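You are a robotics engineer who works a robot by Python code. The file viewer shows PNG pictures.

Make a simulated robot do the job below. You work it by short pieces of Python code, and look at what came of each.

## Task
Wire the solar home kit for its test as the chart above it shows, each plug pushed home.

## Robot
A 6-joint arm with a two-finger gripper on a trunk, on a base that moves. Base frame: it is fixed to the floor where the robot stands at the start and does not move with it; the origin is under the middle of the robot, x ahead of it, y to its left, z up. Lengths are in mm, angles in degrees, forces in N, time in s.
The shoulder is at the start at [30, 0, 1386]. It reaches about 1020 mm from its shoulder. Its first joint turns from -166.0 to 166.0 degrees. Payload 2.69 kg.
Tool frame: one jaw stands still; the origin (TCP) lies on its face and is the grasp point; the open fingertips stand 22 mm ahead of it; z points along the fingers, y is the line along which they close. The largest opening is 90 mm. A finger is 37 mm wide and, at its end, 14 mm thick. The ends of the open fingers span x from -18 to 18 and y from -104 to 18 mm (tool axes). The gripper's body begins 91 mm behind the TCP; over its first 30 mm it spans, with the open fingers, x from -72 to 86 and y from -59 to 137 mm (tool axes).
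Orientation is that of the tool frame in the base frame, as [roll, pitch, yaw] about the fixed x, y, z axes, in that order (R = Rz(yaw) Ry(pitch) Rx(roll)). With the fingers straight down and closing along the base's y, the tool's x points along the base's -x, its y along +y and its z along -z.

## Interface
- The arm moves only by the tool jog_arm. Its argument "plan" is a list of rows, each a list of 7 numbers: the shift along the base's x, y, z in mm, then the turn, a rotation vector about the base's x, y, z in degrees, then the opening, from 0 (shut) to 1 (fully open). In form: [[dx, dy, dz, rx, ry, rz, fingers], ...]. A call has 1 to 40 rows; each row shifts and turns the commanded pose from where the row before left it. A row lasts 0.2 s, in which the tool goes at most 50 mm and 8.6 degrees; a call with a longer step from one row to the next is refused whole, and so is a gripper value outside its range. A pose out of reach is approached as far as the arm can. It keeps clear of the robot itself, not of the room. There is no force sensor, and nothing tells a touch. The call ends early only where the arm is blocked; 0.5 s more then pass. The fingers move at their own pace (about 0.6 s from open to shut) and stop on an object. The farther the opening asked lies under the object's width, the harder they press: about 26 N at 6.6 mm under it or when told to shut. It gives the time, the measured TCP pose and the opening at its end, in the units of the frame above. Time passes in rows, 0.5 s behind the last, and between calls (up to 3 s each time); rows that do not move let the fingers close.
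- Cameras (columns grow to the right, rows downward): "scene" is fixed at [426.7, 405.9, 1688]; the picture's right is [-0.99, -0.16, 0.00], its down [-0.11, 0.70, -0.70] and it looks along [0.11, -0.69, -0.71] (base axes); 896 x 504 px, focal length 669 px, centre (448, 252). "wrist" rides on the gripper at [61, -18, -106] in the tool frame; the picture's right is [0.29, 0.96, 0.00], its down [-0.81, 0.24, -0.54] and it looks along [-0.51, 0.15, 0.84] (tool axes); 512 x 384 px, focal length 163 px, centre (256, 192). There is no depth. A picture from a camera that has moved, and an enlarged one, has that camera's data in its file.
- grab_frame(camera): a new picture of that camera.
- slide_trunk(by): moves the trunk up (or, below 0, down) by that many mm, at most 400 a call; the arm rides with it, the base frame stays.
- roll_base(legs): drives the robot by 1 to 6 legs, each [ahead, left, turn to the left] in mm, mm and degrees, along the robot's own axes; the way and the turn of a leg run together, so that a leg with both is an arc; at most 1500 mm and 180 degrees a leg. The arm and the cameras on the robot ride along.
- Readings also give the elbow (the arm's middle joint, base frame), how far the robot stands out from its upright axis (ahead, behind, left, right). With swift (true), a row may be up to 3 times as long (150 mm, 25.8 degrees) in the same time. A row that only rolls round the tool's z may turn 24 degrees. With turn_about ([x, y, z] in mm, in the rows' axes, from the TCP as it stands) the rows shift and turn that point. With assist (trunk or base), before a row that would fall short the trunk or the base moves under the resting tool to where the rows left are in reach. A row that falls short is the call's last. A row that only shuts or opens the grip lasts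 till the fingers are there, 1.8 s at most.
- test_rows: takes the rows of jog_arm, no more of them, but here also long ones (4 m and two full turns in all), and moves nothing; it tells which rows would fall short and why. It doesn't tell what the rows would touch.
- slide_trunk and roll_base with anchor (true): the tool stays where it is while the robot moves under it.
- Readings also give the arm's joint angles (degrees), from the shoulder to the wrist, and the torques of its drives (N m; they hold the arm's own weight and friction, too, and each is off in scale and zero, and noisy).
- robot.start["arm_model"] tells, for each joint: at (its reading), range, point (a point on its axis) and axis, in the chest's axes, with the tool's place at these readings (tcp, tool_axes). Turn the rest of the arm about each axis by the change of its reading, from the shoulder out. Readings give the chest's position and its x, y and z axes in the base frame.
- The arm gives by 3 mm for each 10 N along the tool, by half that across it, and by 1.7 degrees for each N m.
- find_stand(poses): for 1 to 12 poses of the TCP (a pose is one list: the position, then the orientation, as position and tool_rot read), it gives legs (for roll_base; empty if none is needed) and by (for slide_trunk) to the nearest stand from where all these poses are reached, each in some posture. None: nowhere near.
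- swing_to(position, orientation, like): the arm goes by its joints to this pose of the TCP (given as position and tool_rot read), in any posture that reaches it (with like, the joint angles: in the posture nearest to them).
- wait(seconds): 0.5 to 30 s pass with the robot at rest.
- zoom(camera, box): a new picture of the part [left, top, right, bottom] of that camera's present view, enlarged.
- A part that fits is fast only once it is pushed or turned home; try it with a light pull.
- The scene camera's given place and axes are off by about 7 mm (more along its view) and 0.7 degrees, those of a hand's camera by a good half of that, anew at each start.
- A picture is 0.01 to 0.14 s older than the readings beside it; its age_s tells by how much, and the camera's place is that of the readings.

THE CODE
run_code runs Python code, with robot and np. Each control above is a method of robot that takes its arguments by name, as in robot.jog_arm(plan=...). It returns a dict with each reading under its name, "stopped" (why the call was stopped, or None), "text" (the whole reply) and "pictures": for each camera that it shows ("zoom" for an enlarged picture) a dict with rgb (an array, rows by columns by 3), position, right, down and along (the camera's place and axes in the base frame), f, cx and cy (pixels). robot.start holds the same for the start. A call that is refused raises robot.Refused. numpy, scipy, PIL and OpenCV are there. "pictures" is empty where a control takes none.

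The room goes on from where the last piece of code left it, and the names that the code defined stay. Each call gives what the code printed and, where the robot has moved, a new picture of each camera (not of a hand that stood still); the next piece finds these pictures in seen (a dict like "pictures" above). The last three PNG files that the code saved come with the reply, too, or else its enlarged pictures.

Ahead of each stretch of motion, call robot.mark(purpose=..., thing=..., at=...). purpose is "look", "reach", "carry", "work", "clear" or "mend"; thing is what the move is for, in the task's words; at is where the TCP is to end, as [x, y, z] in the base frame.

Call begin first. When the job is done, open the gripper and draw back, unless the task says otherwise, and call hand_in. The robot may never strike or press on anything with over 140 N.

Request:
begin()

```text
The code runs in /workdir/runs/start0.
time_s: 0.0
position: [125.6, -449.5, 1187.7]
tool_rot: [179.7, -0.1, 180.0]
finger_gap: 90.2
joint angles: [78.0, 28.1, 0.0, 120.2, 0.0, 31.7, -78.0]
joint torques: [1.52, -20.17, -0.36, -7.17, -0.02, -0.19, -0.05]
elbow: [79.1, -220.2, 1726.0]
trunk travel left (down, up): [-455.0, 85.0]
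robot x, y, heading: [0.7, -0.1, 0.3]
stands out: [270.0, 270.0, 270.0, 557.0]
chest position: [1.8, -3.6, 1385.3]
chest axes: [[1.0, 0.0, -0.0009], [0.0, 1.0, 0.0024], [0.0009, -0.0024, 1.0]]
at 0 s; pictures: scene, wrist
```

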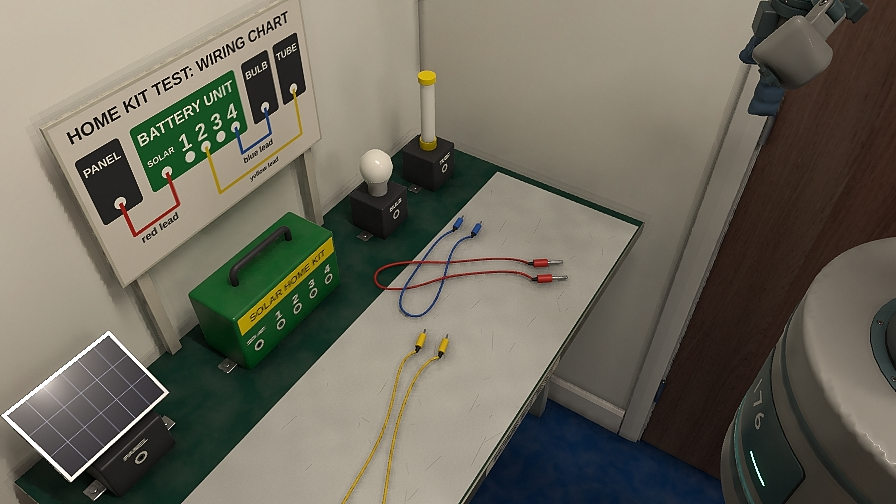

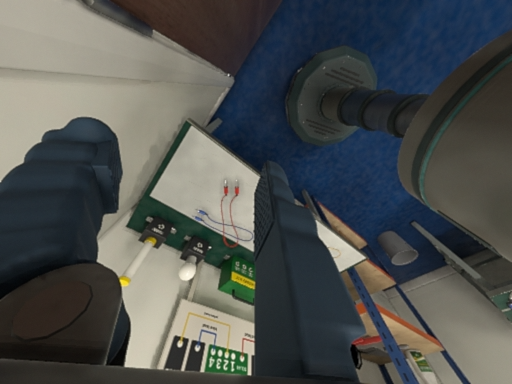

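```python
import numpy as np
from PIL import Image
s=robot.start
print({k:v for k,v in s.items() if k not in('pictures',)})
for k,p in s['pictures'].items():
    print(k,{a:b for a,b in p.items() if a!='rgb'})
z=robot.zoom(camera='scene',box=[30,0,340,290])
Image.fromarray(z['pictures']['zoom']['rgb']).save('a.png')
print({a:b for a,b in z['pictures']['zoom'].items() if a!='rgb'}, z['pictures']['zoom']['rgb'].shape)
z=robot.zoom(camera='scene',box=[180,200,360,380])
Image.fromarray(z['pictures']['zoom']['rgb']).save('b.png')
z=robot.zoom(camera='scene',box=[340,130,600,380])
Image.fromarray(z['pictures']['zoom']['rgb']).save('c.png')
```

```text
{'stopped': None, 'text': 'time_s: 0.0\nposition: [125.6, -449.5, 1187.7]\ntool_rot: [179.7, -0.1, 180.0]\nfinger_gap: 90.2\njoint angles: [78.0, 28.1, 0.0, 120.2, 0.0, 31.7, -78.0]\njoint torques: [1.52, -20.17, -0.36, -7.17, -0.02, -0.19, -0.05]\nelbow: [79.1, -220.2, 1726.0]\ntrunk travel left (down, up): [-455.0, 85.0]\nrobot x, y, heading: [0.7, -0.1, 0.3]\nstands out: [270.0, 270.0, 270.0, 557.0]\nchest position: [1.8, -3.6, 1385.3]\nchest axes: [[1.0, 0.0, -0.0009], [0.0, 1.0, 0.0024], [0.0009, -0.0024, 1.0]]', 'time_s': 0.0, 'position': [125.6, -449.5, 1187.7], 'tool_rot': [179.7, -0.1, 180.0], 'finger_gap': 90.2, 'joint angles': [78.0, 28.1, 0.0, 120.2, 0.0, 31.7, -78.0], 'joint torques': [1.52, -20.17, -0.36, -7.17, -0.02, -0.19, -0.05], 'elbow': [79.1, -220.2, 1726.0], 'trunk travel left (down, up)': [-455.0, 85.0], 'robot x, y, heading': [0.7, -0.1, 0.3], 'stands out': [270.0, 270.0, 270.0, 557.0], 'chest position': [1.8, -3.6, 1385.3], 'chest axes': [[1.0, 0.0, -0.0009], [0.0, 1.0, 0.0024], [0.0009, -0.0024, 1.0]], 'arm_model': {'at': [77.97, 28.07, 0.0, 120.15, -0.01, 31.69, -77.97], 'range': [[-164.0, 164.0], [-84.0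, 118.0], [0.0, 0.0], [2.0, 147.0], [-164.0, 164.0], [-115.0, 115.0], [-172.0, 172.0]], 'point': [[28.9, 2.9, -172.4], [28.7, 3.4, 0.7], [40.6, -52.4, 108.2], [75.5, -216.6, 340.5], [95.7, -311.4, 259.8], [123.8, -443.0, 43.7], [123.9, -443.3, -26.3]], 'axis': [[0.0009, -0.0024, -1.0], [0.978, 0.2084, 0.0004], [0.0, 0.0, 0.0], [0.978, 0.2084, 0.0004], [0.1105, -0.5171, -0.8488], [0.978, 0.2086, 0.0003], [0.0011, -0.0039, -1.0]], 'slides': [False, False, False, False, False, False, False], 'tcp': [124.1, -444.0, -194.3], 'tool_axes': [[-1.0, -0.0001, -0.0011], [-0.0001, 1.0, -0.0039], [0.0011, -0.0039, -1.0]]}}
scene {'position': array([ 426.7,  405.9, 1688. ]), 'right': array([-0.987, -0.161,  0.   ]), 'down': array([-0.1149,  0.7045, -0.7003]), 'along': array([ 0.1127, -0.6912, -0.7138]), 'f': 669.1, 'cx': 448.0, 'cy': 252.0, 'age_s': 0.079}
wrist {'position': array([  66.5, -467.8, 1294.4]), 'right': array([-0.2871,  0.9579,  0.0013]), 'down': array([0.8089, 0.2418, 0.5359]), 'along': array([ 0.513 ,  0.1549, -0.8443]), 'f': 162.7, 'cx': 256.0, 'cy': 192.0, 'age_s': 0.077}
{'position': array([ 426.7,  405.9, 1688. ]), 'right': array([-0.987, -0.161,  0.   ]), 'down': array([-0.1149,  0.7045, -0.7003]), 'along': array([ 0.1127, -0.6912, -0.7138]), 'f': 1162.8, 'cx': 778.6, 'cy': 438.0, 'age_s': 0.079} (504, 896, 3)
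at 0 s; pictures: a.png, b.png, c.png
```

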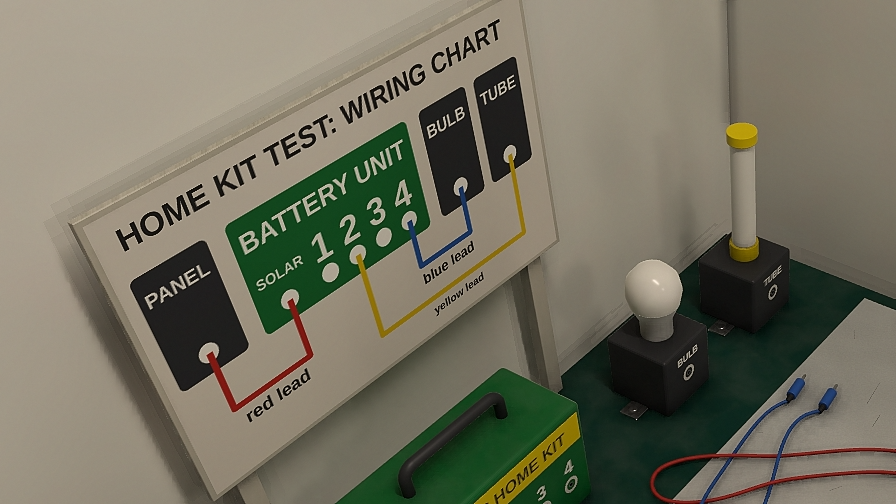

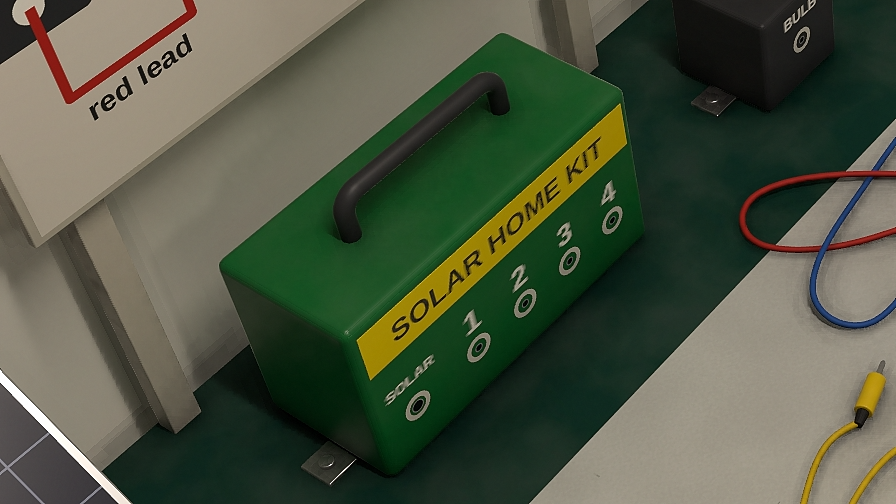

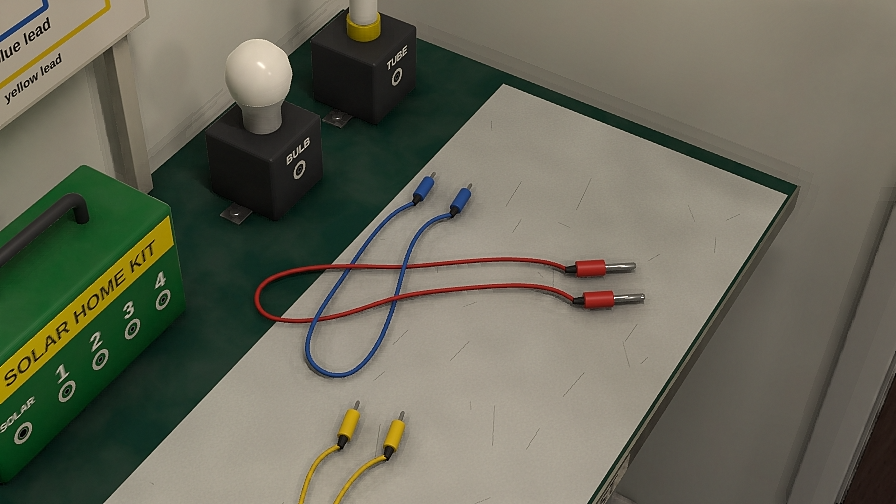

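```python
def Z(cam,box,name):
    z=robot.zoom(camera=cam,box=box)['pictures']['zoom']
    Image.fromarray(z['rgb']).save(name)
    return z
def ray(p,u,v):
    d=np.array(p['along'])+np.array(p['right'])*(u-p['cx'])/p['f']+np.array(p['down'])*(v-p['cy'])/p['f']
    return np.array(p['position'],float),d/np.linalg.norm(d)
def proj(p,X):
    d=np.array(X,float)-np.array(p['position'])
    z=d@np.array(p['along'])
    return np.array([p['cx']+p['f']*(d@np.array(p['right']))/z,p['cy']+p['f']*(d@np.array(p['down']))/z])
def onz(p,u,v,z):
    o,d=ray(p,u,v); return o+d*(z-o[2])/d[2]
def tri(rays):
    A=np.zeros((3,3));b=np.zeros(3)
    for o,d in rays:
        M=np.eye(3)-np.outer(d,d);A+=M;b+=M@o
    X=np.linalg.solve(A,b)
    return X,[np.linalg.norm(np.cross(X-o,d)) for o,d in rays]
S0=s['pictures']['scene'];W0=s['pictures']['wrist']
zw=Z('wrist',[120,110,290,280],'a.png')
zr=Z('scene',[470,235,590,302],'b.png')
zb=Z('scene',[400,185,520,252],'c.png')
for z in (zw,zr,zb): print(z['f'],z['cx'],z['cy'],z['rgb'].shape)
```

```text
367.6 371.2 185.2 (384, 512, 3)
4995.7 -164.3 128.8 (504, 896, 3)
4995.7 358.4 502.1 (504, 896, 3)
at 0 s; pictures: a.png, b.png, c.png
```

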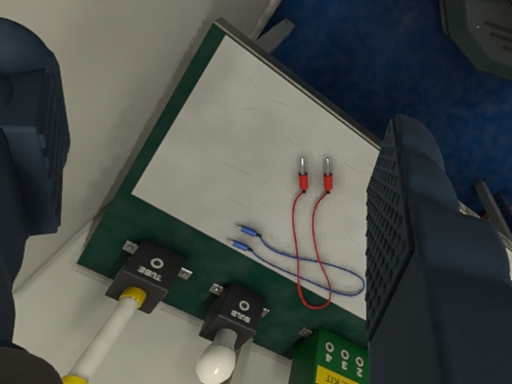

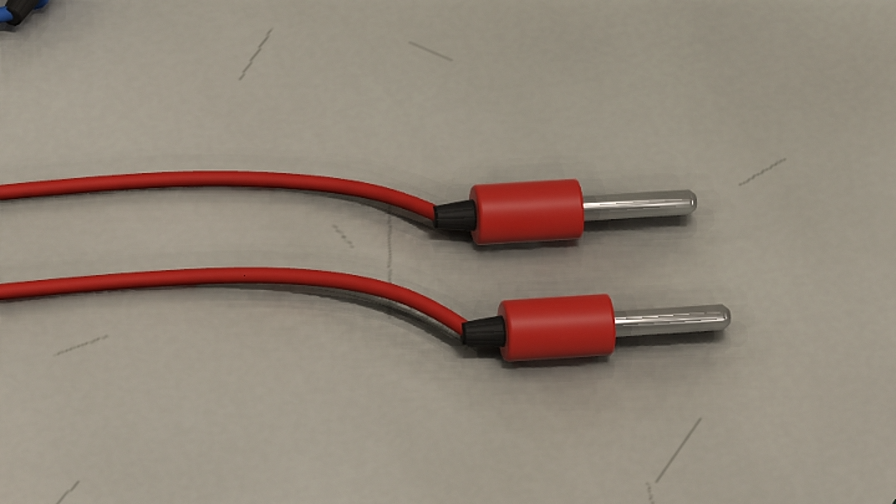

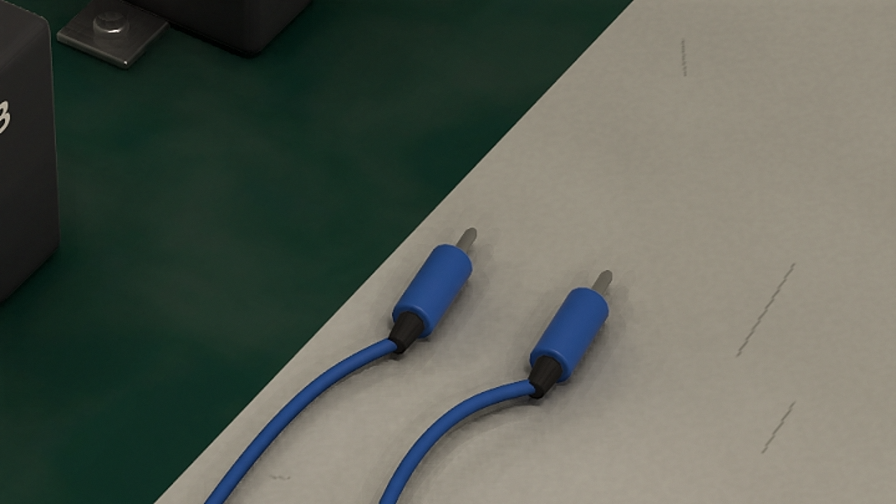

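```python
pairs={'matcornerR':((639,226),(226,35)),'matcornerB':((498,172),(131,194))}
for k,(a,b) in pairs.items():
    print(k,tri([ray(S0,*a),ray(zw,*b)]))
print('red far',tri([ray(zr,527,212),ray(zw,303,182)]))
print('red near',tri([ray(zr,557,327),ray(zw,328,182)]))
print('blue L',tri([ray(zb,433,289),ray(zw,241,246)]))
print('blue R',tri([ray(zb,570,333),ray(zw,249,231)]))
zy=Z('scene',[375,315,495,382],'a.png')
zp=Z('scene',[60,400,240,502],'b.png')
zw2=Z('wrist',[280,170,420,310],'c.png')
```

```text
matcornerR (array([ 209.11287681, -624.82640866,  766.31007996]), [np.float64(4.82565141589802), np.float64(4.8256514158980695)])
matcornerB (array([ 508.05783868, -751.05273045,  772.57548431]), [np.float64(9.101460921025758), np.float64(9.101460921025822)])
red far (array([ 398.907613  , -479.39936442,  779.46043818]), [np.float64(6.553761785143474), np.float64(6.55376178514348)])
red near (array([ 388.50400142, -440.66787893,  778.9923079 ]), [np.float64(5.502491851983332), np.float64(5.5024918519833355)])
blue L (array([ 567.25827513, -561.68079825,  780.86539874]), [np.float64(6.38562729814426), np.float64(6.385627298144173)])
blue R (array([ 529.21011449, -552.21077695,  779.05625942]), [np.float64(6.211703481324116), np.float64(6.211703481324159)])
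at 0 s; pictures: a.png, b.png, c.png
```

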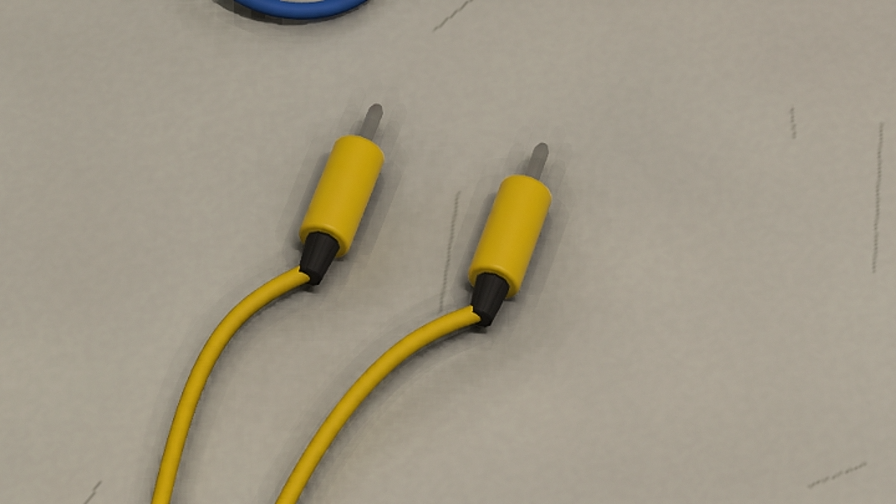

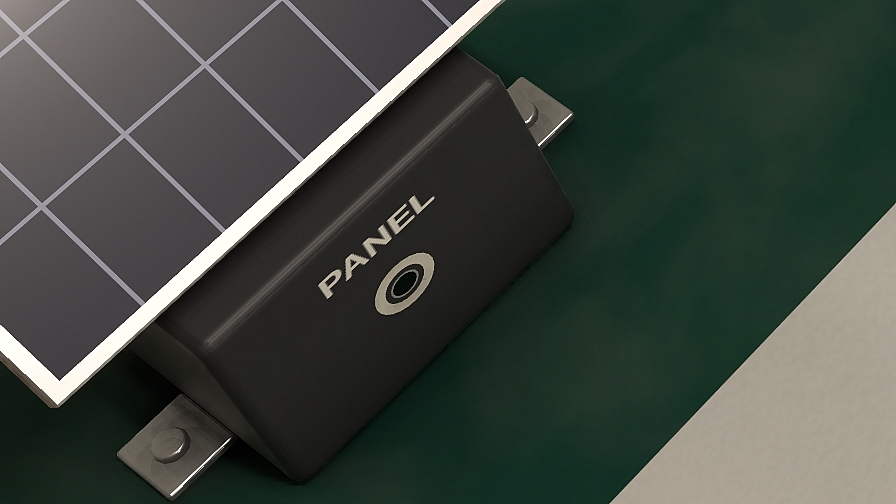

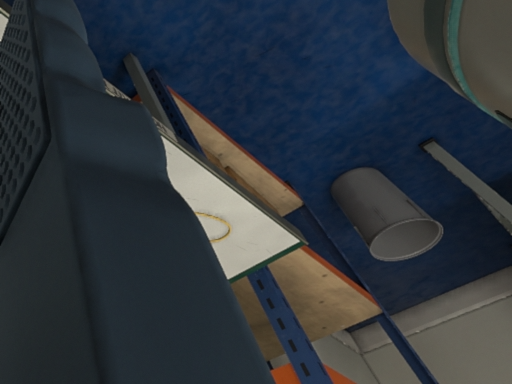

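```python
import cv2
def topview(p,z,x0,x1,y0,y1,sc=1.0,grid=100):
    # image: up = +x, right = -y
    H=int((x1-x0)*sc);W=int((y1-y0)*sc)
    xs=x1-(np.arange(H)+.5)/sc; ys=y1-(np.arange(W)+.5)/sc
    X,Y=np.meshgrid(xs,ys,indexing='ij')
    D=np.stack([X,Y,np.full_like(X,z)],-1)-np.array(p['position'])
    zz=D@np.array(p['along'])
    u=p['cx']+p['f']*(D@np.array(p['right']))/zz; v=p['cy']+p['f']*(D@np.array(p['down']))/zz
    u[zz<1]=-10
    im=cv2.remap(p['rgb'],(u-.5).astype('f4'),(v-.5).astype('f4'),cv2.INTER_CUBIC).copy()
    if grid:
        for x in np.arange(np.ceil(x0/grid)*grid,x1,grid):
            r=int((x1-x)*sc);cv2.line(im,(0,r),(W,r),(0,255,255),1);cv2.putText(im,str(int(x)),(2,r-2),0,.4,(255,0,255),1)
        for y in np.arange(np.ceil(y0/grid)*grid,y1,grid):
            c=int((y1-y)*sc);cv2.line(im,(c,0),(c,H),(0,255,255),1);cv2.putText(im,str(int(y)),(c+2,12),0,.4,(255,0,255),1)
    return im
Image.fromarray(topview(S0,770,0,1300,-900,400,.75)).save('a.png')
Image.fromarray(topview(W0,770,0,1300,-900,400,.75)).save('b.png')
for n,(u,v) in dict(matR=(639,226),matB=(498,172),matF=(181,503),matFF=(461,503),tabR=(643,222)).items(): print(n,onz(S0,u,v,770))
```

```text
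matR [ 206.64568531 -616.31841602  770.        ]
matB [ 503.45681365 -741.42023444  770.        ]
matF [862.38709025  64.95409192 770.        ]
matFF [474.1001594    1.61650746 770.        ]
tabR [ 198.28210082 -629.5501855   770.        ]
at 0 s; pictures: a.png, b.png
```

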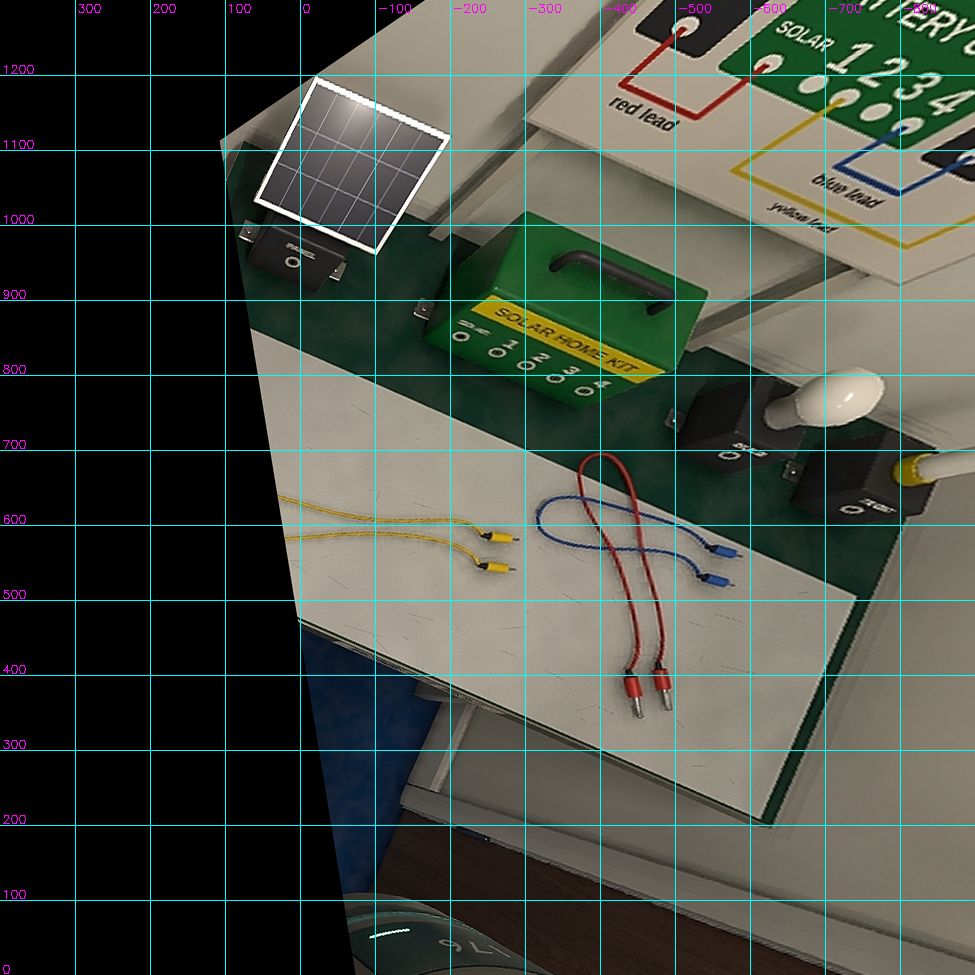

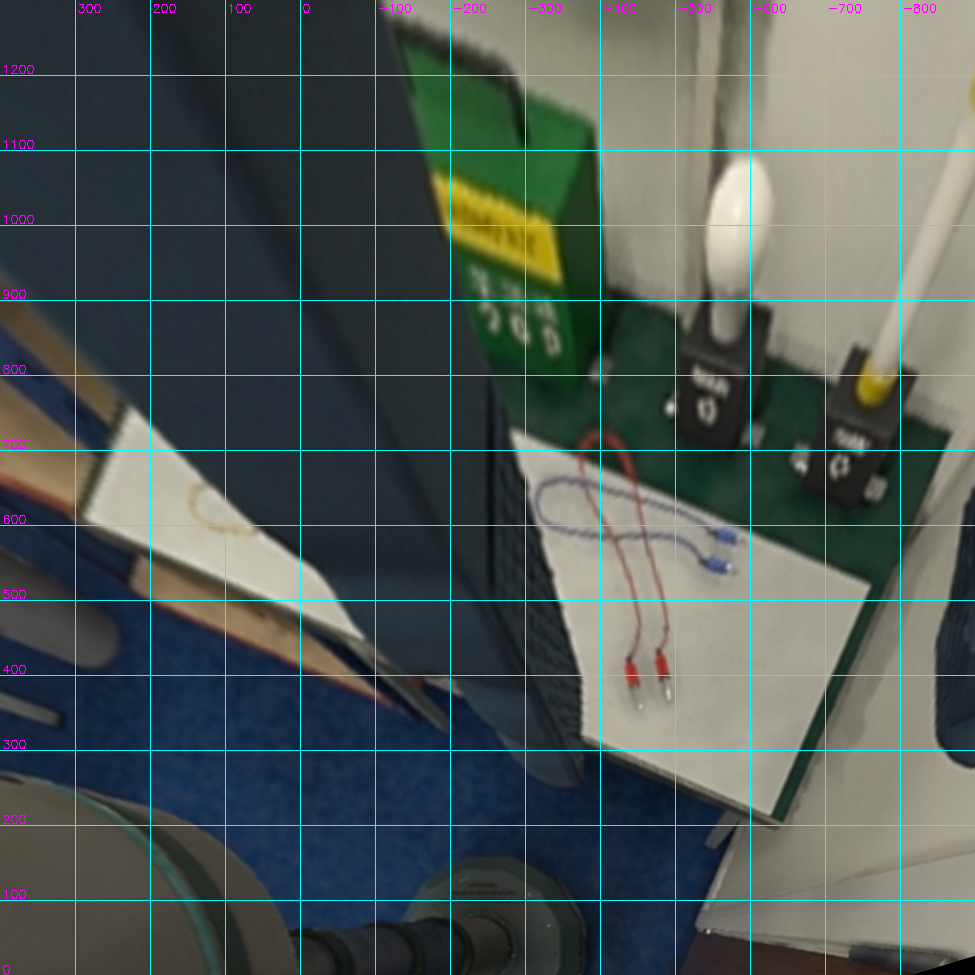

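```python
zg=Z('scene',[680,0,896,122],'a.png')
zc=Z('scene',[360,240,510,325],'b.png')
zf=Z('wrist',[0,0,512,384],'x.png')
zf2=Z('wrist',[190,140,370,384],'c.png')
from scipy.spatial.transform import Rotation as Rot
def Rof(r): return Rot.from_euler('xyz',r['tool_rot'],degrees=True).as_matrix()
R0=Rof(s);P0=np.array(s['position'])
for t in [(0,0,0),(18,0,22),(-18,0,22),(0,-90,22),(0,0,-91)]:
    print(t,proj(zg,P0+R0@np.array(t)),proj(zf2,P0+R0@np.array(t)),proj(W0,P0+R0@np.array(t)))
```

```text
(0, 0, 0) [359.76121607 383.05359522] [219.07954007  71.51442046] [256.55877067 185.46558457]
(18, 0, 22) [393.51350133 444.90983374] [229.18162687  21.35352278] [262.9766134  153.59843091]
(-18, 0, 22) [282.21557701 435.39781128] [210.31419427  78.072091  ] [250.99015778 189.63166421]
(0, -90, 22) [296.64961533 302.36617556] [47.10409715  4.41761276] [147.30299339 142.8390691 ]
(0, 0, -91) [459.43980374 124.61671643] [218.41813891 323.62387507] [256.13858337 345.63039623]
at 0 s; pictures: b.png, x.png, c.png
```

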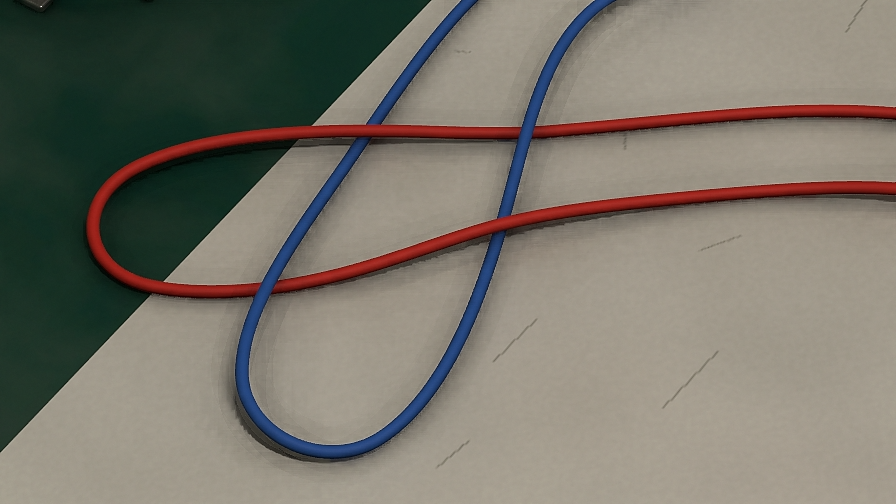

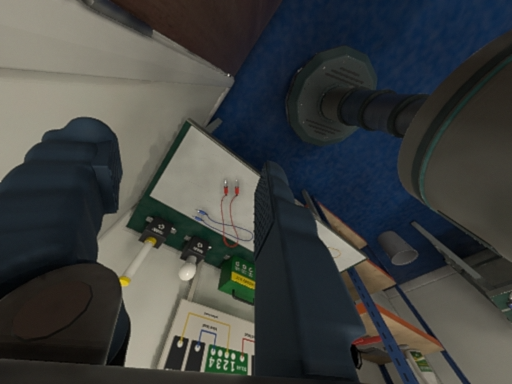

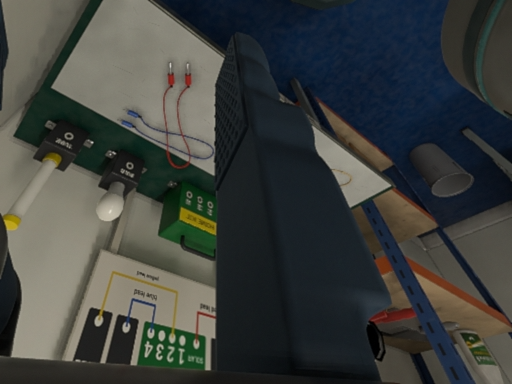

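View /workdir/runs/start0/a.png

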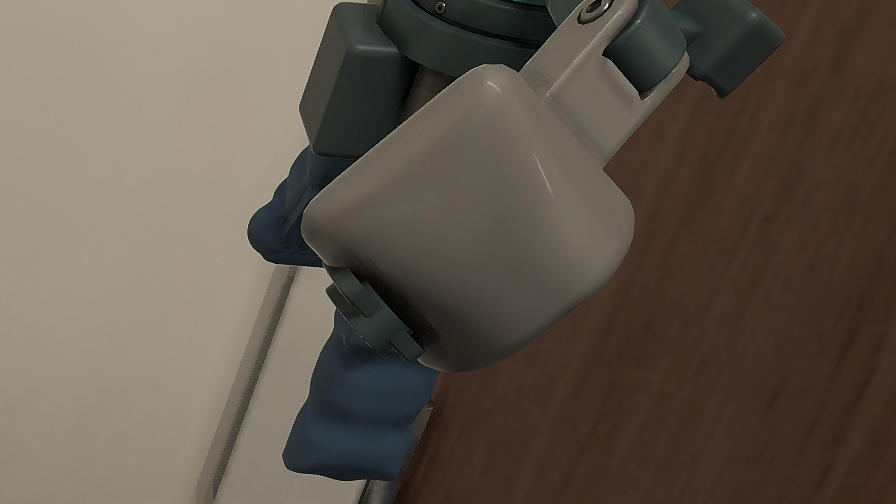

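```python
def gam(im,g=0.6): return (255*(im/255.)**g).astype('u1')
def Z(cam,box,name=None,g=1):
    z=robot.zoom(camera=cam,box=[float(b) for b in box])['pictures']['zoom']
    if name: Image.fromarray(gam(z['rgb'],g)).save(name)
    return z
zg2=Z('scene',[710,45,830,125],'a.png',.6)
zf3=Z('wrist',[225,150,335,250],'b.png',.5)
zf4=Z('wrist',[0,100,200,384],'c.png',.5)
for t in [(0,0,0),(18,0,22),(0,0,22),(-18,0,22),(18,0,0),(-18,0,0),(18,0,-20),(-18,0,-20),(0,-90,22),(0,-90,0),(0,0,-91)]:
    print(t,proj(zg2,P0+R0@np.array(t)).round(),proj(zf3,P0+R0@np.array(t)).round(),proj(zf4,P0+R0@np.array(t)).round())
```

```text
(0, 0, 0) [424. 301.] [166. 136.] [347. 116.]
(18, 0, 22) [476. 395.] [191.  14.] [356.  72.]
(0, 0, 22) [391. 388.] [166.  88.] [347.  98.]
(-18, 0, 22) [306. 381.] [145. 152.] [339. 121.]
(18, 0, 0) [511. 308.] [194.  54.] [357.  87.]
(-18, 0, 0) [338. 294.] [141. 207.] [338. 140.]
(18, 0, -20) [544. 226.] [199. 105.] [359. 105.]
(-18, 0, -20) [368. 212.] [138. 271.] [337. 163.]
(0, -90, 22) [328. 178.] [-254.  -27.] [199.  58.]
(0, -90, 0) [358.  93.] [-325.    8.] [174.  70.]
(0, 0, -91) [576. -93.] [164. 751.] [346. 332.]
at 0 s; pictures: a.png, b.png, c.png
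```

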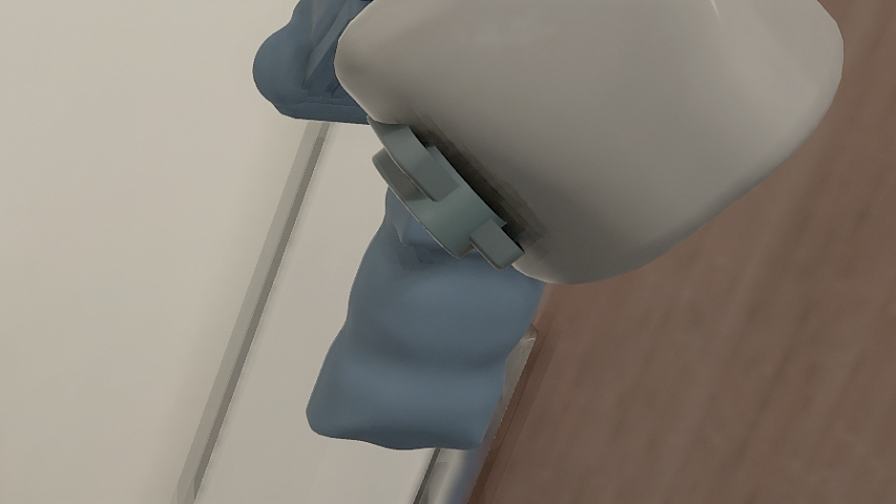

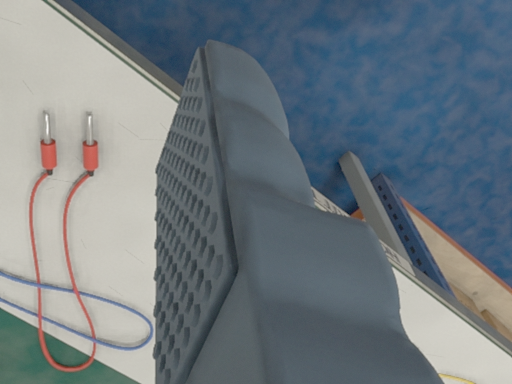

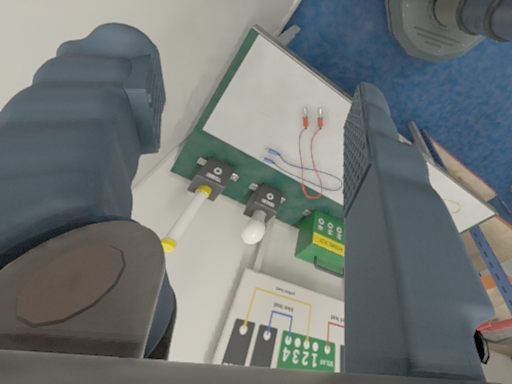

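```python
zt=Z('scene',[340,60,480,250],'a.png',.7)
zbat=Z('scene',[180,200,360,380],'b.png',.7)
zpan=Z('scene',[0,320,200,504],'c.png',.7)
```

```text
at 0 s; pictures: a.png, b.png, c.png
```

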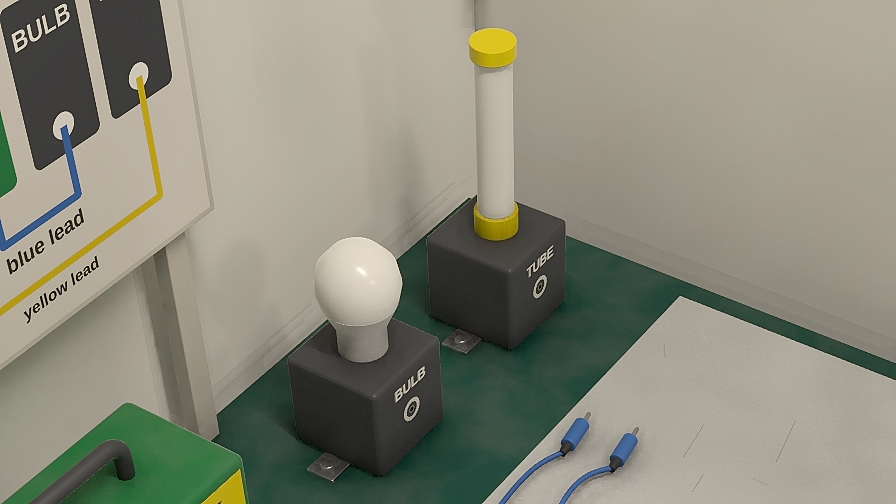

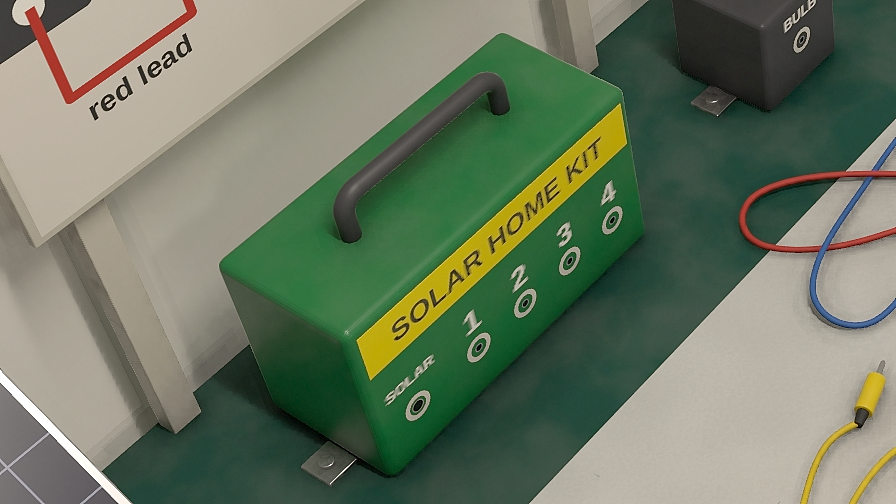

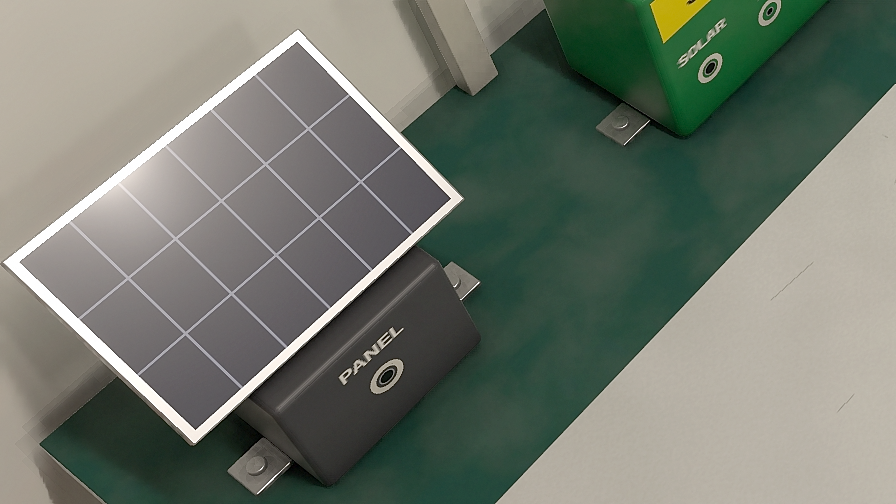

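```python
z0=770
p1=onz(S0,498,172,z0);p2=onz(S0,181,503,z0)
d=p2-p1; ang=-np.degrees(np.arctan2(d[0],d[1])); print('ang',ang)
def setT(a):
    global RT,ANG
    ANG=a; RT=Rot.from_euler('z',a,degrees=True).as_matrix()
setT(ang)
def T(X): return RT.T@np.array(X,float)
def B(X): return RT@np.array(X,float)
def ona(p,u,v,a):
    o,d=ray(p,u,v);o=T(o);d=T(d); return o+d*(a-o[0])/d[0]
np.set_printoptions(precision=2,suppress=True,linewidth=160)
for n,p,u,v in [('tubeFL',zt,511,351),('tubeFR',zt,565,301),('tubeBL',zt,431,315),('bulbFL',zt,381,478),('bulbFR',zt,443,420),('bulbBL',zt,296,436),('batFL',zbat,393,480),('batFR',zbat,645,234),('batBL',zbat,271,400),('panFL',zpan,329,489),('panFR',zpan,482,343),('matB',S0,498,172),('matR',S0,639,226),('tabR',S0,643,222),('tabBL',zpan,39,442),('post',zbat,177,433)]:
    print(n,T(onz(p,u,v,z0)))
A=838
for n,p,u,v,a in [('tube',zt,540,287,A),('bulb',zt,412,409,A),('4',zbat,612,220,A),('3',zbat,569,261,A),('2',zbat,525,303,A),('1',zbat,479,347,A),('sol',zbat,418,405,A),('pan',zpan,387,376,A),
   ('batTopFL',zbat,346,335,A),('batTopFR',zbat,622,88,A),('handle',zbat,420,125,A+45),('tubetop',zt,493,42,A+38),('tubebase',zt,511,272,A),('bulbc',zt,358,280,A+38),('pantop',zpan,277,412,A)]:
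    print(n,ona(p,u,v,a))
for a in (800,820,840,860): print('panel edge',a,ona(zpan,193,444,a),ona(zpan,463,199,a))
for n,p,uv in [('redfar',zr,[(436,217),(474,215),(582,209),(697,201)]),('rednear',zr,[(463,333),(503,330),(614,324),(731,317)]),('blueL',zb,[(400,345),(411,320),(455,260),(473,229)]),('blueR',zb,[(538,391),(550,365),(589,303),(608,271)]),('yelL',zy,[(313,278),(323,241),(360,153),(377,104)]),('yelR',zy,[(484,319),(493,282),(527,193),(543,143)])]:
    X=[T(onz(p,u,v,z0+7)) for u,v in uv]
    print(n,np.array(X)[:,:2].ravel(),[round(np.linalg.norm(X[i+1]-X[i]),1) for i in range(3)],np.degrees(np.arctan2(*(X[3]-X[0])[1::-1])))
```

```text
ang -23.994621097532693
tubeFL [ 840.34 -339.63  770.  ]
tubeFR [ 838.62 -415.94  770.  ]
tubeBL [ 919.82 -341.17  770.  ]
bulbFL [ 839.87 -168.01  770.  ]
bulbFR [ 838.4  -244.34  770.  ]
bulbBL [ 920.85 -168.97  770.  ]
batFL [838.94 197.32 770.  ]
batFR [839.48 -32.43 770.  ]
batBL [942.42 196.1  770.  ]
panFL [838.37 452.78 770.  ]
panFR [837.03 353.66 770.  ]
matB [ 761.45 -472.62  770.  ]
matR [ 439.41 -479.03  770.  ]
tabR [ 437.15 -494.52  770.  ]
tabBL [986.93 519.84 770.  ]
post [970.83 243.84 770.  ]
tube [ 838.   -378.12  809.86]
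bulb [ 838.   -207.64  809.46]
4 [838.    -5.26 809.64]
3 [838.    35.56 809.51]
2 [838.    75.68 809.36]
1 [838.   115.94 809.13]
sol [838.   166.78 809.11]
pan [838.   401.19 808.16]
batTopFL [838.   194.38 902.41]
batTopFR [838.   -32.77 903.12]
handle [883.    81.7  942.34]
tubetop [ 876.   -376.01 1016.45]
tubebase [ 838.   -338.36  850.67]
bulbc [ 876.   -205.33  914.08]
pantop [838.   449.7  850.14]
panel edge 800 [800.   487.8  926.63] [800.   339.6  926.47]
panel edge 820 [820.   485.84 900.15] [820.   332.49 899.99]
panel edge 840 [840.   483.87 873.68] [840.   325.37 873.51]
panel edge 860 [860.   481.9  847.21] [860.   318.25 847.03]
redfar [ 571.82 -259.82  564.17 -265.67  542.44 -282.41  519.5  -300.78] [np.float64(9.6), np.float64(27.4), np.float64(29.4)] -141.9497161674783
rednear [ 547.52 -228.84  539.77 -235.11  517.87 -251.85  494.83 -269.75] [np.float64(10.0), np.float64(27.6), np.float64(29.2)] -142.17592165629782
blueL [ 737.55 -257.62  740.31 -267.25  743.12 -293.37  745.67 -306.42] [np.float64(10.0), np.float64(26.3), np.float64(13.3)] -80.55082944176847
blueR [ 697.97 -262.81  700.49 -272.85  704.3  -298.73  706.56 -312.18] [np.float64(10.3), np.float64(26.2), np.float64(13.6)] -80.13224801172817
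yelL [630.37  20.12 634.33  10.59 641.44 -14.21 646.18 -27.9 ] [np.float64(10.3), np.float64(25.8), np.float64(14.5)] -71.77414535679598
yelR [592.35   8.44 596.23  -0.97 603.42 -25.64 608.16 -39.44] [np.float64(10.2), np.float64(25.7), np.float64(14.6)] -71.73273885437867
at 0 s; pictures: none, as the robot has not moved
```

```python
z1=Z('scene',[395,250,465,295],'x.png',.8)
print(z1['f'],z1['rgb'].shape)
im=z1['rgb']
cr=[]
for (u,v) in [(421.5,262),(448,262),(404.5,288.5),(444,277.5)]:
    X=onz(S0,u,v,774); print(T(X))
    q=proj(z1,X).astype(int)
    c=im[max(q[1]-50,0):max(q[1]-50,0)+100,q[0]-70:q[0]+70]
    cr.append(cv2.resize(gam(c,.8),(560,400),interpolation=cv2.INTER_CUBIC))
Image.fromarray(np.vstack([np.hstack(cr[:2]),np.hstack(cr[2:])])).save('a.png')
```

```text
7493.5 (504, 896, 3)
[ 743.82 -156.05  774.  ]
[ 702.03 -183.46  774.  ]
[731.66 -84.54 774.  ]
[ 686.55 -146.4   774.  ]
at 0 s; pictures: x.png, a.png
```

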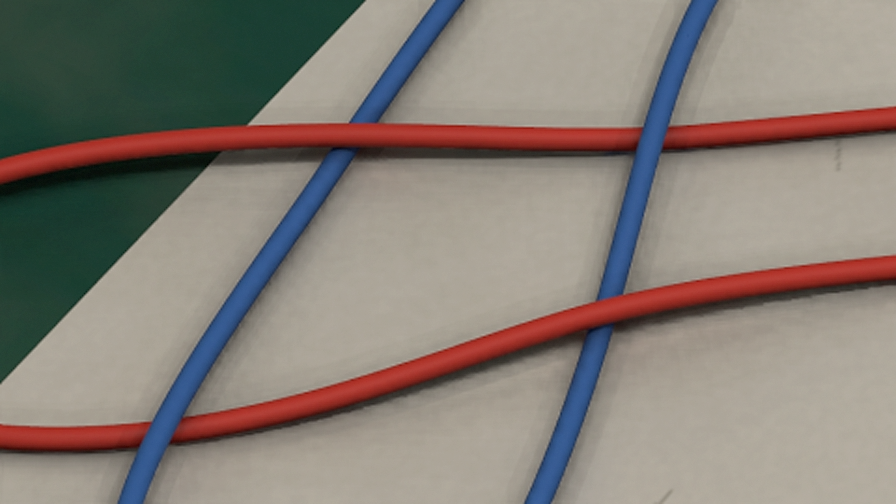

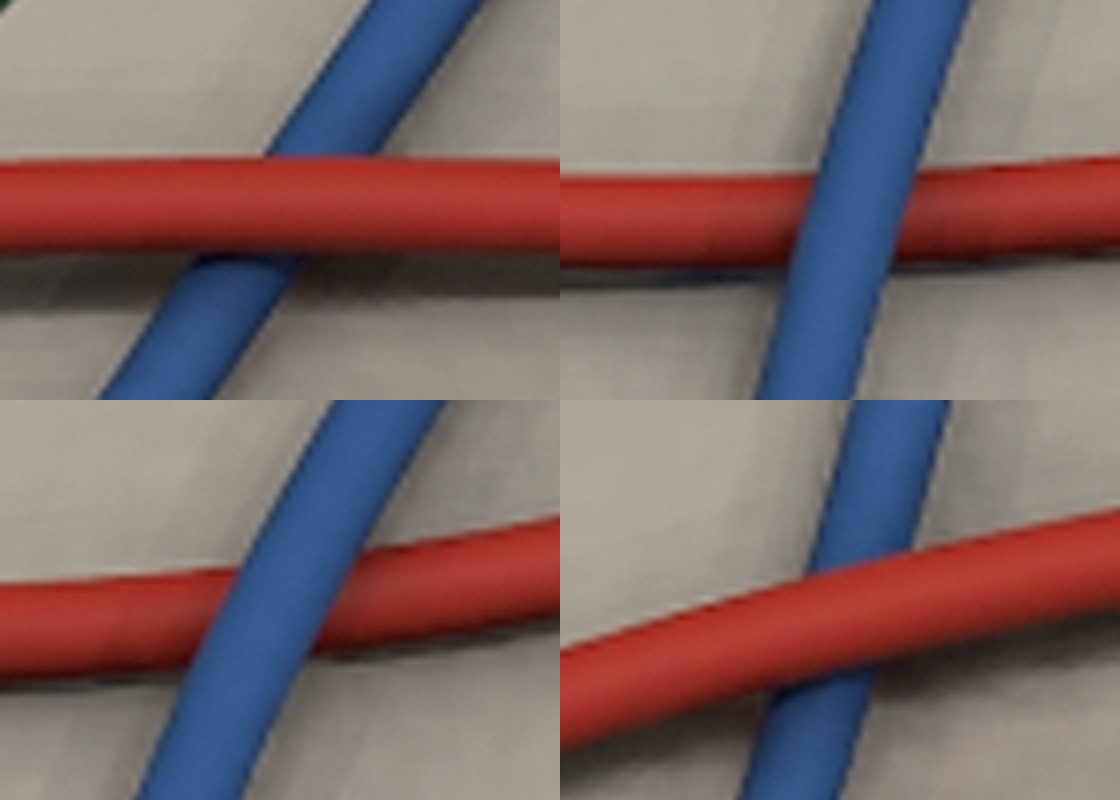

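```python
from scipy.optimize import least_squares
AM=s['arm_model']
at=np.array(AM['at']);PT=np.array(AM['point']);AX=np.array(AM['axis']);RNG=np.array(AM['range'])
tcp0=np.array(AM['tcp']);TA0=np.array(AM['tool_axes']).T
def fk(q,allp=False):
    R=np.eye(3);t=np.zeros(3);pts=[]
    for i in range(7):
        pts.append(R@PT[i]+t)
        if i==2: continue
        Ri=Rot.from_rotvec(AX[i]/np.linalg.norm(AX[i])*np.radians(q[i]-at[i])).as_matrix()
        t=t+R@(PT[i]-Ri@PT[i]);R=R@Ri
    if allp: return R@tcp0+t,R@TA0,pts
    return R@tcp0+t,R@TA0
idx=[0,1,3,4,5,6]
def ik(p,R,q0):
    def f(x):
        q=np.zeros(7);q[idx]=x
        pp,RR=fk(q)
        return np.r_[pp-p,Rot.from_matrix(RR@R.T).as_rotvec()*300]
    r=least_squares(f,np.array(q0)[idx],method='lm')
    q=np.zeros(7);q[idx]=r.x
    return q,np.linalg.norm(r.fun)
def Rtool(head,tilt=0,roll=0):
    # bench frame; camera side (tool x) faces 'head'; tilt: fingers point forward; roll: top leans left
    base=np.array([[1,0,0],[0,-1,0],[0,0,-1]],float)
    return (Rot.from_euler('z',head,degrees=True)*Rot.from_euler('x',-roll,degrees=True)*Rot.from_euler('y',-tilt,degrees=True)).as_matrix()@base
print(Rtool(0,10,20))
def ikT(pT,R_T,stand,q0=None):
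    # stand: a,l,heading(bench),chest z
    Rc=Rot.from_euler('z',stand[2],degrees=True).as_matrix()
    p=Rc.T@(np.array(pT,float)-np.array([stand[0],stand[1],stand[3]]));R=Rc.T@R_T
    if q0 is None:
        az=-np.degrees(np.arctan2(p[1],p[0]))
        q0=[az,60,0,70,0,50,-130]
    return ik(p,R,q0)
for stand in [(100,-150,0,1250),(130,-190,0,1150),(130,-190,0,1300),(130,0,0,1200)]:
    print('stand',stand)
    for n,p,R in [('bR',(702,-280,793),Rtool(-80,7)),('bL',(742,-275,793),Rtool(-80,7)),('rN',(529,-243,793),Rtool(-142,7)),('y',(600,-10,793),Rtool(-72,7))]+[(f'{l} r{r}',(815,l,827),Rtool(0,7,r)) for l in (-378,-208,-5,76,167,401) for r in (-25,0,25)]:
        q,e=ikT(p,R,stand);print('  ',n,q.round(),round(e))
```

```text
[[ 0.98  0.    0.17]
 [ 0.06 -0.94 -0.34]
 [ 0.16  0.34 -0.93]]
stand (100, -150, 0, 1250)
   bR [ 10.  69.   0.  87. -18.  22. -94.] 0
   bL [  9.  72.   0.  78. -14.  28. -97.] 0
   rN [ 10.  63.   0. 115. -38.   8. -11.] 0
   y [ -20.   64.    0.  105. -213.  -13.  124.] 0
   -378 r-25 [  27.   88.    0.   37.   29.   63. -220.] 0
   -378 r0 [  19.   78.    0.   58.    4.   38. -202.] 0
   -378 r25 [  11.   77.    0.   64.  -43.   34. -158.] 0
   -208 r-25 [  14.   77.    0.   62.   38.   46. -220.] 0
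   -208 r0 [   5.   73.    0.   69.    2.   31. -187.] 0
   -208 r25 [  -3.   75.    0.   68.  -42.   39. -144.] 0
   -5 r-25 [  -4.   75.    0.   68.   44.   36. -211.] 0
   -5 r0 [ -12.   74.    0.   66.   -2.   33. -166.] 0
   -5 r25 [ -20.   81.    0.   54.  -33.   52. -139.] 0
   76 r-25 [ -11.   76.    0.   65.   44.   35. -204.] 0
   76 r0 [ -19.   77.    0.   59.   -3.   38. -159.] 0
   76 r25 [ -26.   87.    0.   39.  -29.   62. -140.] 0
   167 r-25 [ -18.   79.    0.   57.   40.   35. -192.] 0
   167 r0 [ -26.   83.    0.   44.   -4.   46. -152.] 0
   167 r25 [ -32.  100.    0.   12.  -25.   76. -142.] 16
   401 r-25 [ -35.  100.    0.   12.   22.   47. -155.] 32
   401 r0 [ -40.   98.    0.   12.   -5.   57. -138.] 74
   401 r25 [ -44.   98.    0.   12.  -23.   69. -132.] 128
stand (130, -190, 0, 1150)
   bR [  7.  54.   0. 101. -17.  23. -91.] 0
   bL [  6.  57.   0.  93. -14.  28. -94.] 0
   rN [  6.  47.   0. 128. -25.  11. -19.] 0
   y [-25.  50.   0. 114. -22.  18. -61.] 0
   -378 r-25 [  25.   68.    0.   65.   32.   56. -223.] 0
   -378 r0 [  17.   61.    0.   77.    4.   36. -200.] 0
   -378 r25 [   8.   61.    0.   81.  -44.   35. -154.] 0
   -208 r-25 [  11.   62.    0.   80.   40.   43. -220.] 0
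   -208 r0 [   2.   58.    0.   84.    1.   31. -183.] 0
   -208 r25 [  -7.   61.    0.   82.  -41.   41. -142.] 0
   -5 r-25 [  -7.   61.    0.   82.   45.   35. -208.] 0
   -5 r0 [ -16.   61.    0.   77.   -3.   35. -161.] 0
   -5 r25 [ -24.   67.    0.   66.  -32.   55. -137.] 0
   76 r-25 [ -15.   62.    0.   78.   43.   34. -199.] 0
   76 r0 [ -23.   64.    0.   70.   -4.   40. -154.] 0
   76 r25 [ -30.   73.    0.   53.  -28.   63. -137.] 0
   167 r-25 [ -22.   66.    0.   70.   38.   34. -187.] 0
   167 r0 [ -29.   70.    0.   56.   -4.   48. -148.] 0
   167 r25 [ -36.   88.    0.   20.  -24.   82. -140.] 0
   401 r-25 [ -38.   92.    0.   12.   18.   54. -148.] 15
   401 r0 [ -43.   91.    0.   12.   -5.   65. -136.] 64
   401 r25 [ -48.   91.    0.   12.  -22.   77. -132.] 120
stand (130, -190, 0, 1300)
   bR [  7.  74.   0.  90. -25.  16. -82.] 0
   bL [  6.  76.   0.  82. -18.  21. -89.] 0
   rN [   5.   70.    0.  116.   81.   -5. -124.] 0
   y [ -25.   71.    0.  103.  137.  -10. -220.] 0
   -378 r-25 [  25.   86.    0.   51.   33.   52. -226.] 0
   -378 r0 [  17.   78.    0.   66.    4.   29. -201.] 0
   -378 r25 [   8.   79.    0.   70.  -52.   30. -145.] 0
   -208 r-25 [  11.   79.    0.   68.   44.   39. -226.] 0
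   -208 r0 [   2.   75.    0.   74.    1.   24. -183.] 0
   -208 r25 [  -7.   79.    0.   70.  -47.   36. -135.] 0
   -5 r-25 [  -7.   79.    0.   70.   52.   31. -216.] 0
   -5 r0 [ -16.   78.    0.   67.   -4.   29. -161.] 0
   -5 r25 [ -24.   86.    0.   52.  -34.   51. -134.] 0
   76 r-25 [ -15.   80.    0.   66.   50.   29. -207.] 0
   76 r0 [ -23.   81.    0.   58.   -5.   34. -154.] 0
   76 r25 [ -30.   94.    0.   34.  -28.   63. -136.] 0
   167 r-25 [ -22.   84.    0.   56.   43.   30. -193.] 0
   167 r0 [ -29.   89.    0.   41.   -5.   44. -147.] 0
   167 r25 [ -36.  103.    0.   12.  -25.   73. -137.] 26
   401 r-25 [ -38.  103.    0.   12.   21.   41. -153.] 45
   401 r0 [ -43.  101.    0.   12.   -5.   53. -135.] 88
   401 r25 [ -47.  101.    0.   12.  -23.   66. -128.] 144
stand (130, 0, 0, 1200)
   bR [  25.   65.    0.   87.  -13.   25. -113.] 0
   bL [  23.   68.    0.   79.  -11.   30. -114.] 0
   rN [  30.   56.    0.  115.  330.   13. -399.] 0
   y [  -2.   56.    0.  119.  119.   -8. -225.] 0
   -378 r-25 [  37.   96.    0.   12.   24.   81. -221.] 18
   -378 r0 [  31.   78.    0.   47.    5.   49. -214.] 0
   -378 r25 [  24.   73.    0.   63.  -38.   32. -175.] 0
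   -208 r-25 [  26.   75.    0.   59.   31.   56. -225.] 0
   -208 r0 [  19.   67.    0.   72.    4.   34. -202.] 0
   -208 r25 [  10.   67.    0.   78.  -47.   32. -152.] 0
   -5 r-25 [  10.   67.    0.   78.   42.   40. -222.] 0
   -5 r0 [   1.   63.    0.   82.    0.   28. -181.] 0
   -5 r25 [  -8.   67.    0.   79.  -43.   39. -138.] 0
   76 r-25 [   2.   66.    0.   80.   46.   36. -219.] 0
   76 r0 [  -7.   64.    0.   81.   -1.   29. -172.] 0
   76 r25 [ -15.   68.    0.   74.  -39.   44. -136.] 0
   167 r-25 [  -6.   66.    0.   80.   48.   33. -213.] 0
   167 r0 [ -15.   66.    0.   76.   -3.   32. -163.] 0
   167 r25 [ -23.   72.    0.   66.  -34.   51. -135.] 0
   401 r-25 [ -25.   74.    0.   61.   37.   33. -182.] 0
   401 r0 [ -32.   80.    0.   43.   -5.   52. -145.] 0
   401 r25 [ -38.   96.    0.   12.  -24.   81. -138.] 25
at 0 s; pictures: none, as the robot has not moved
```

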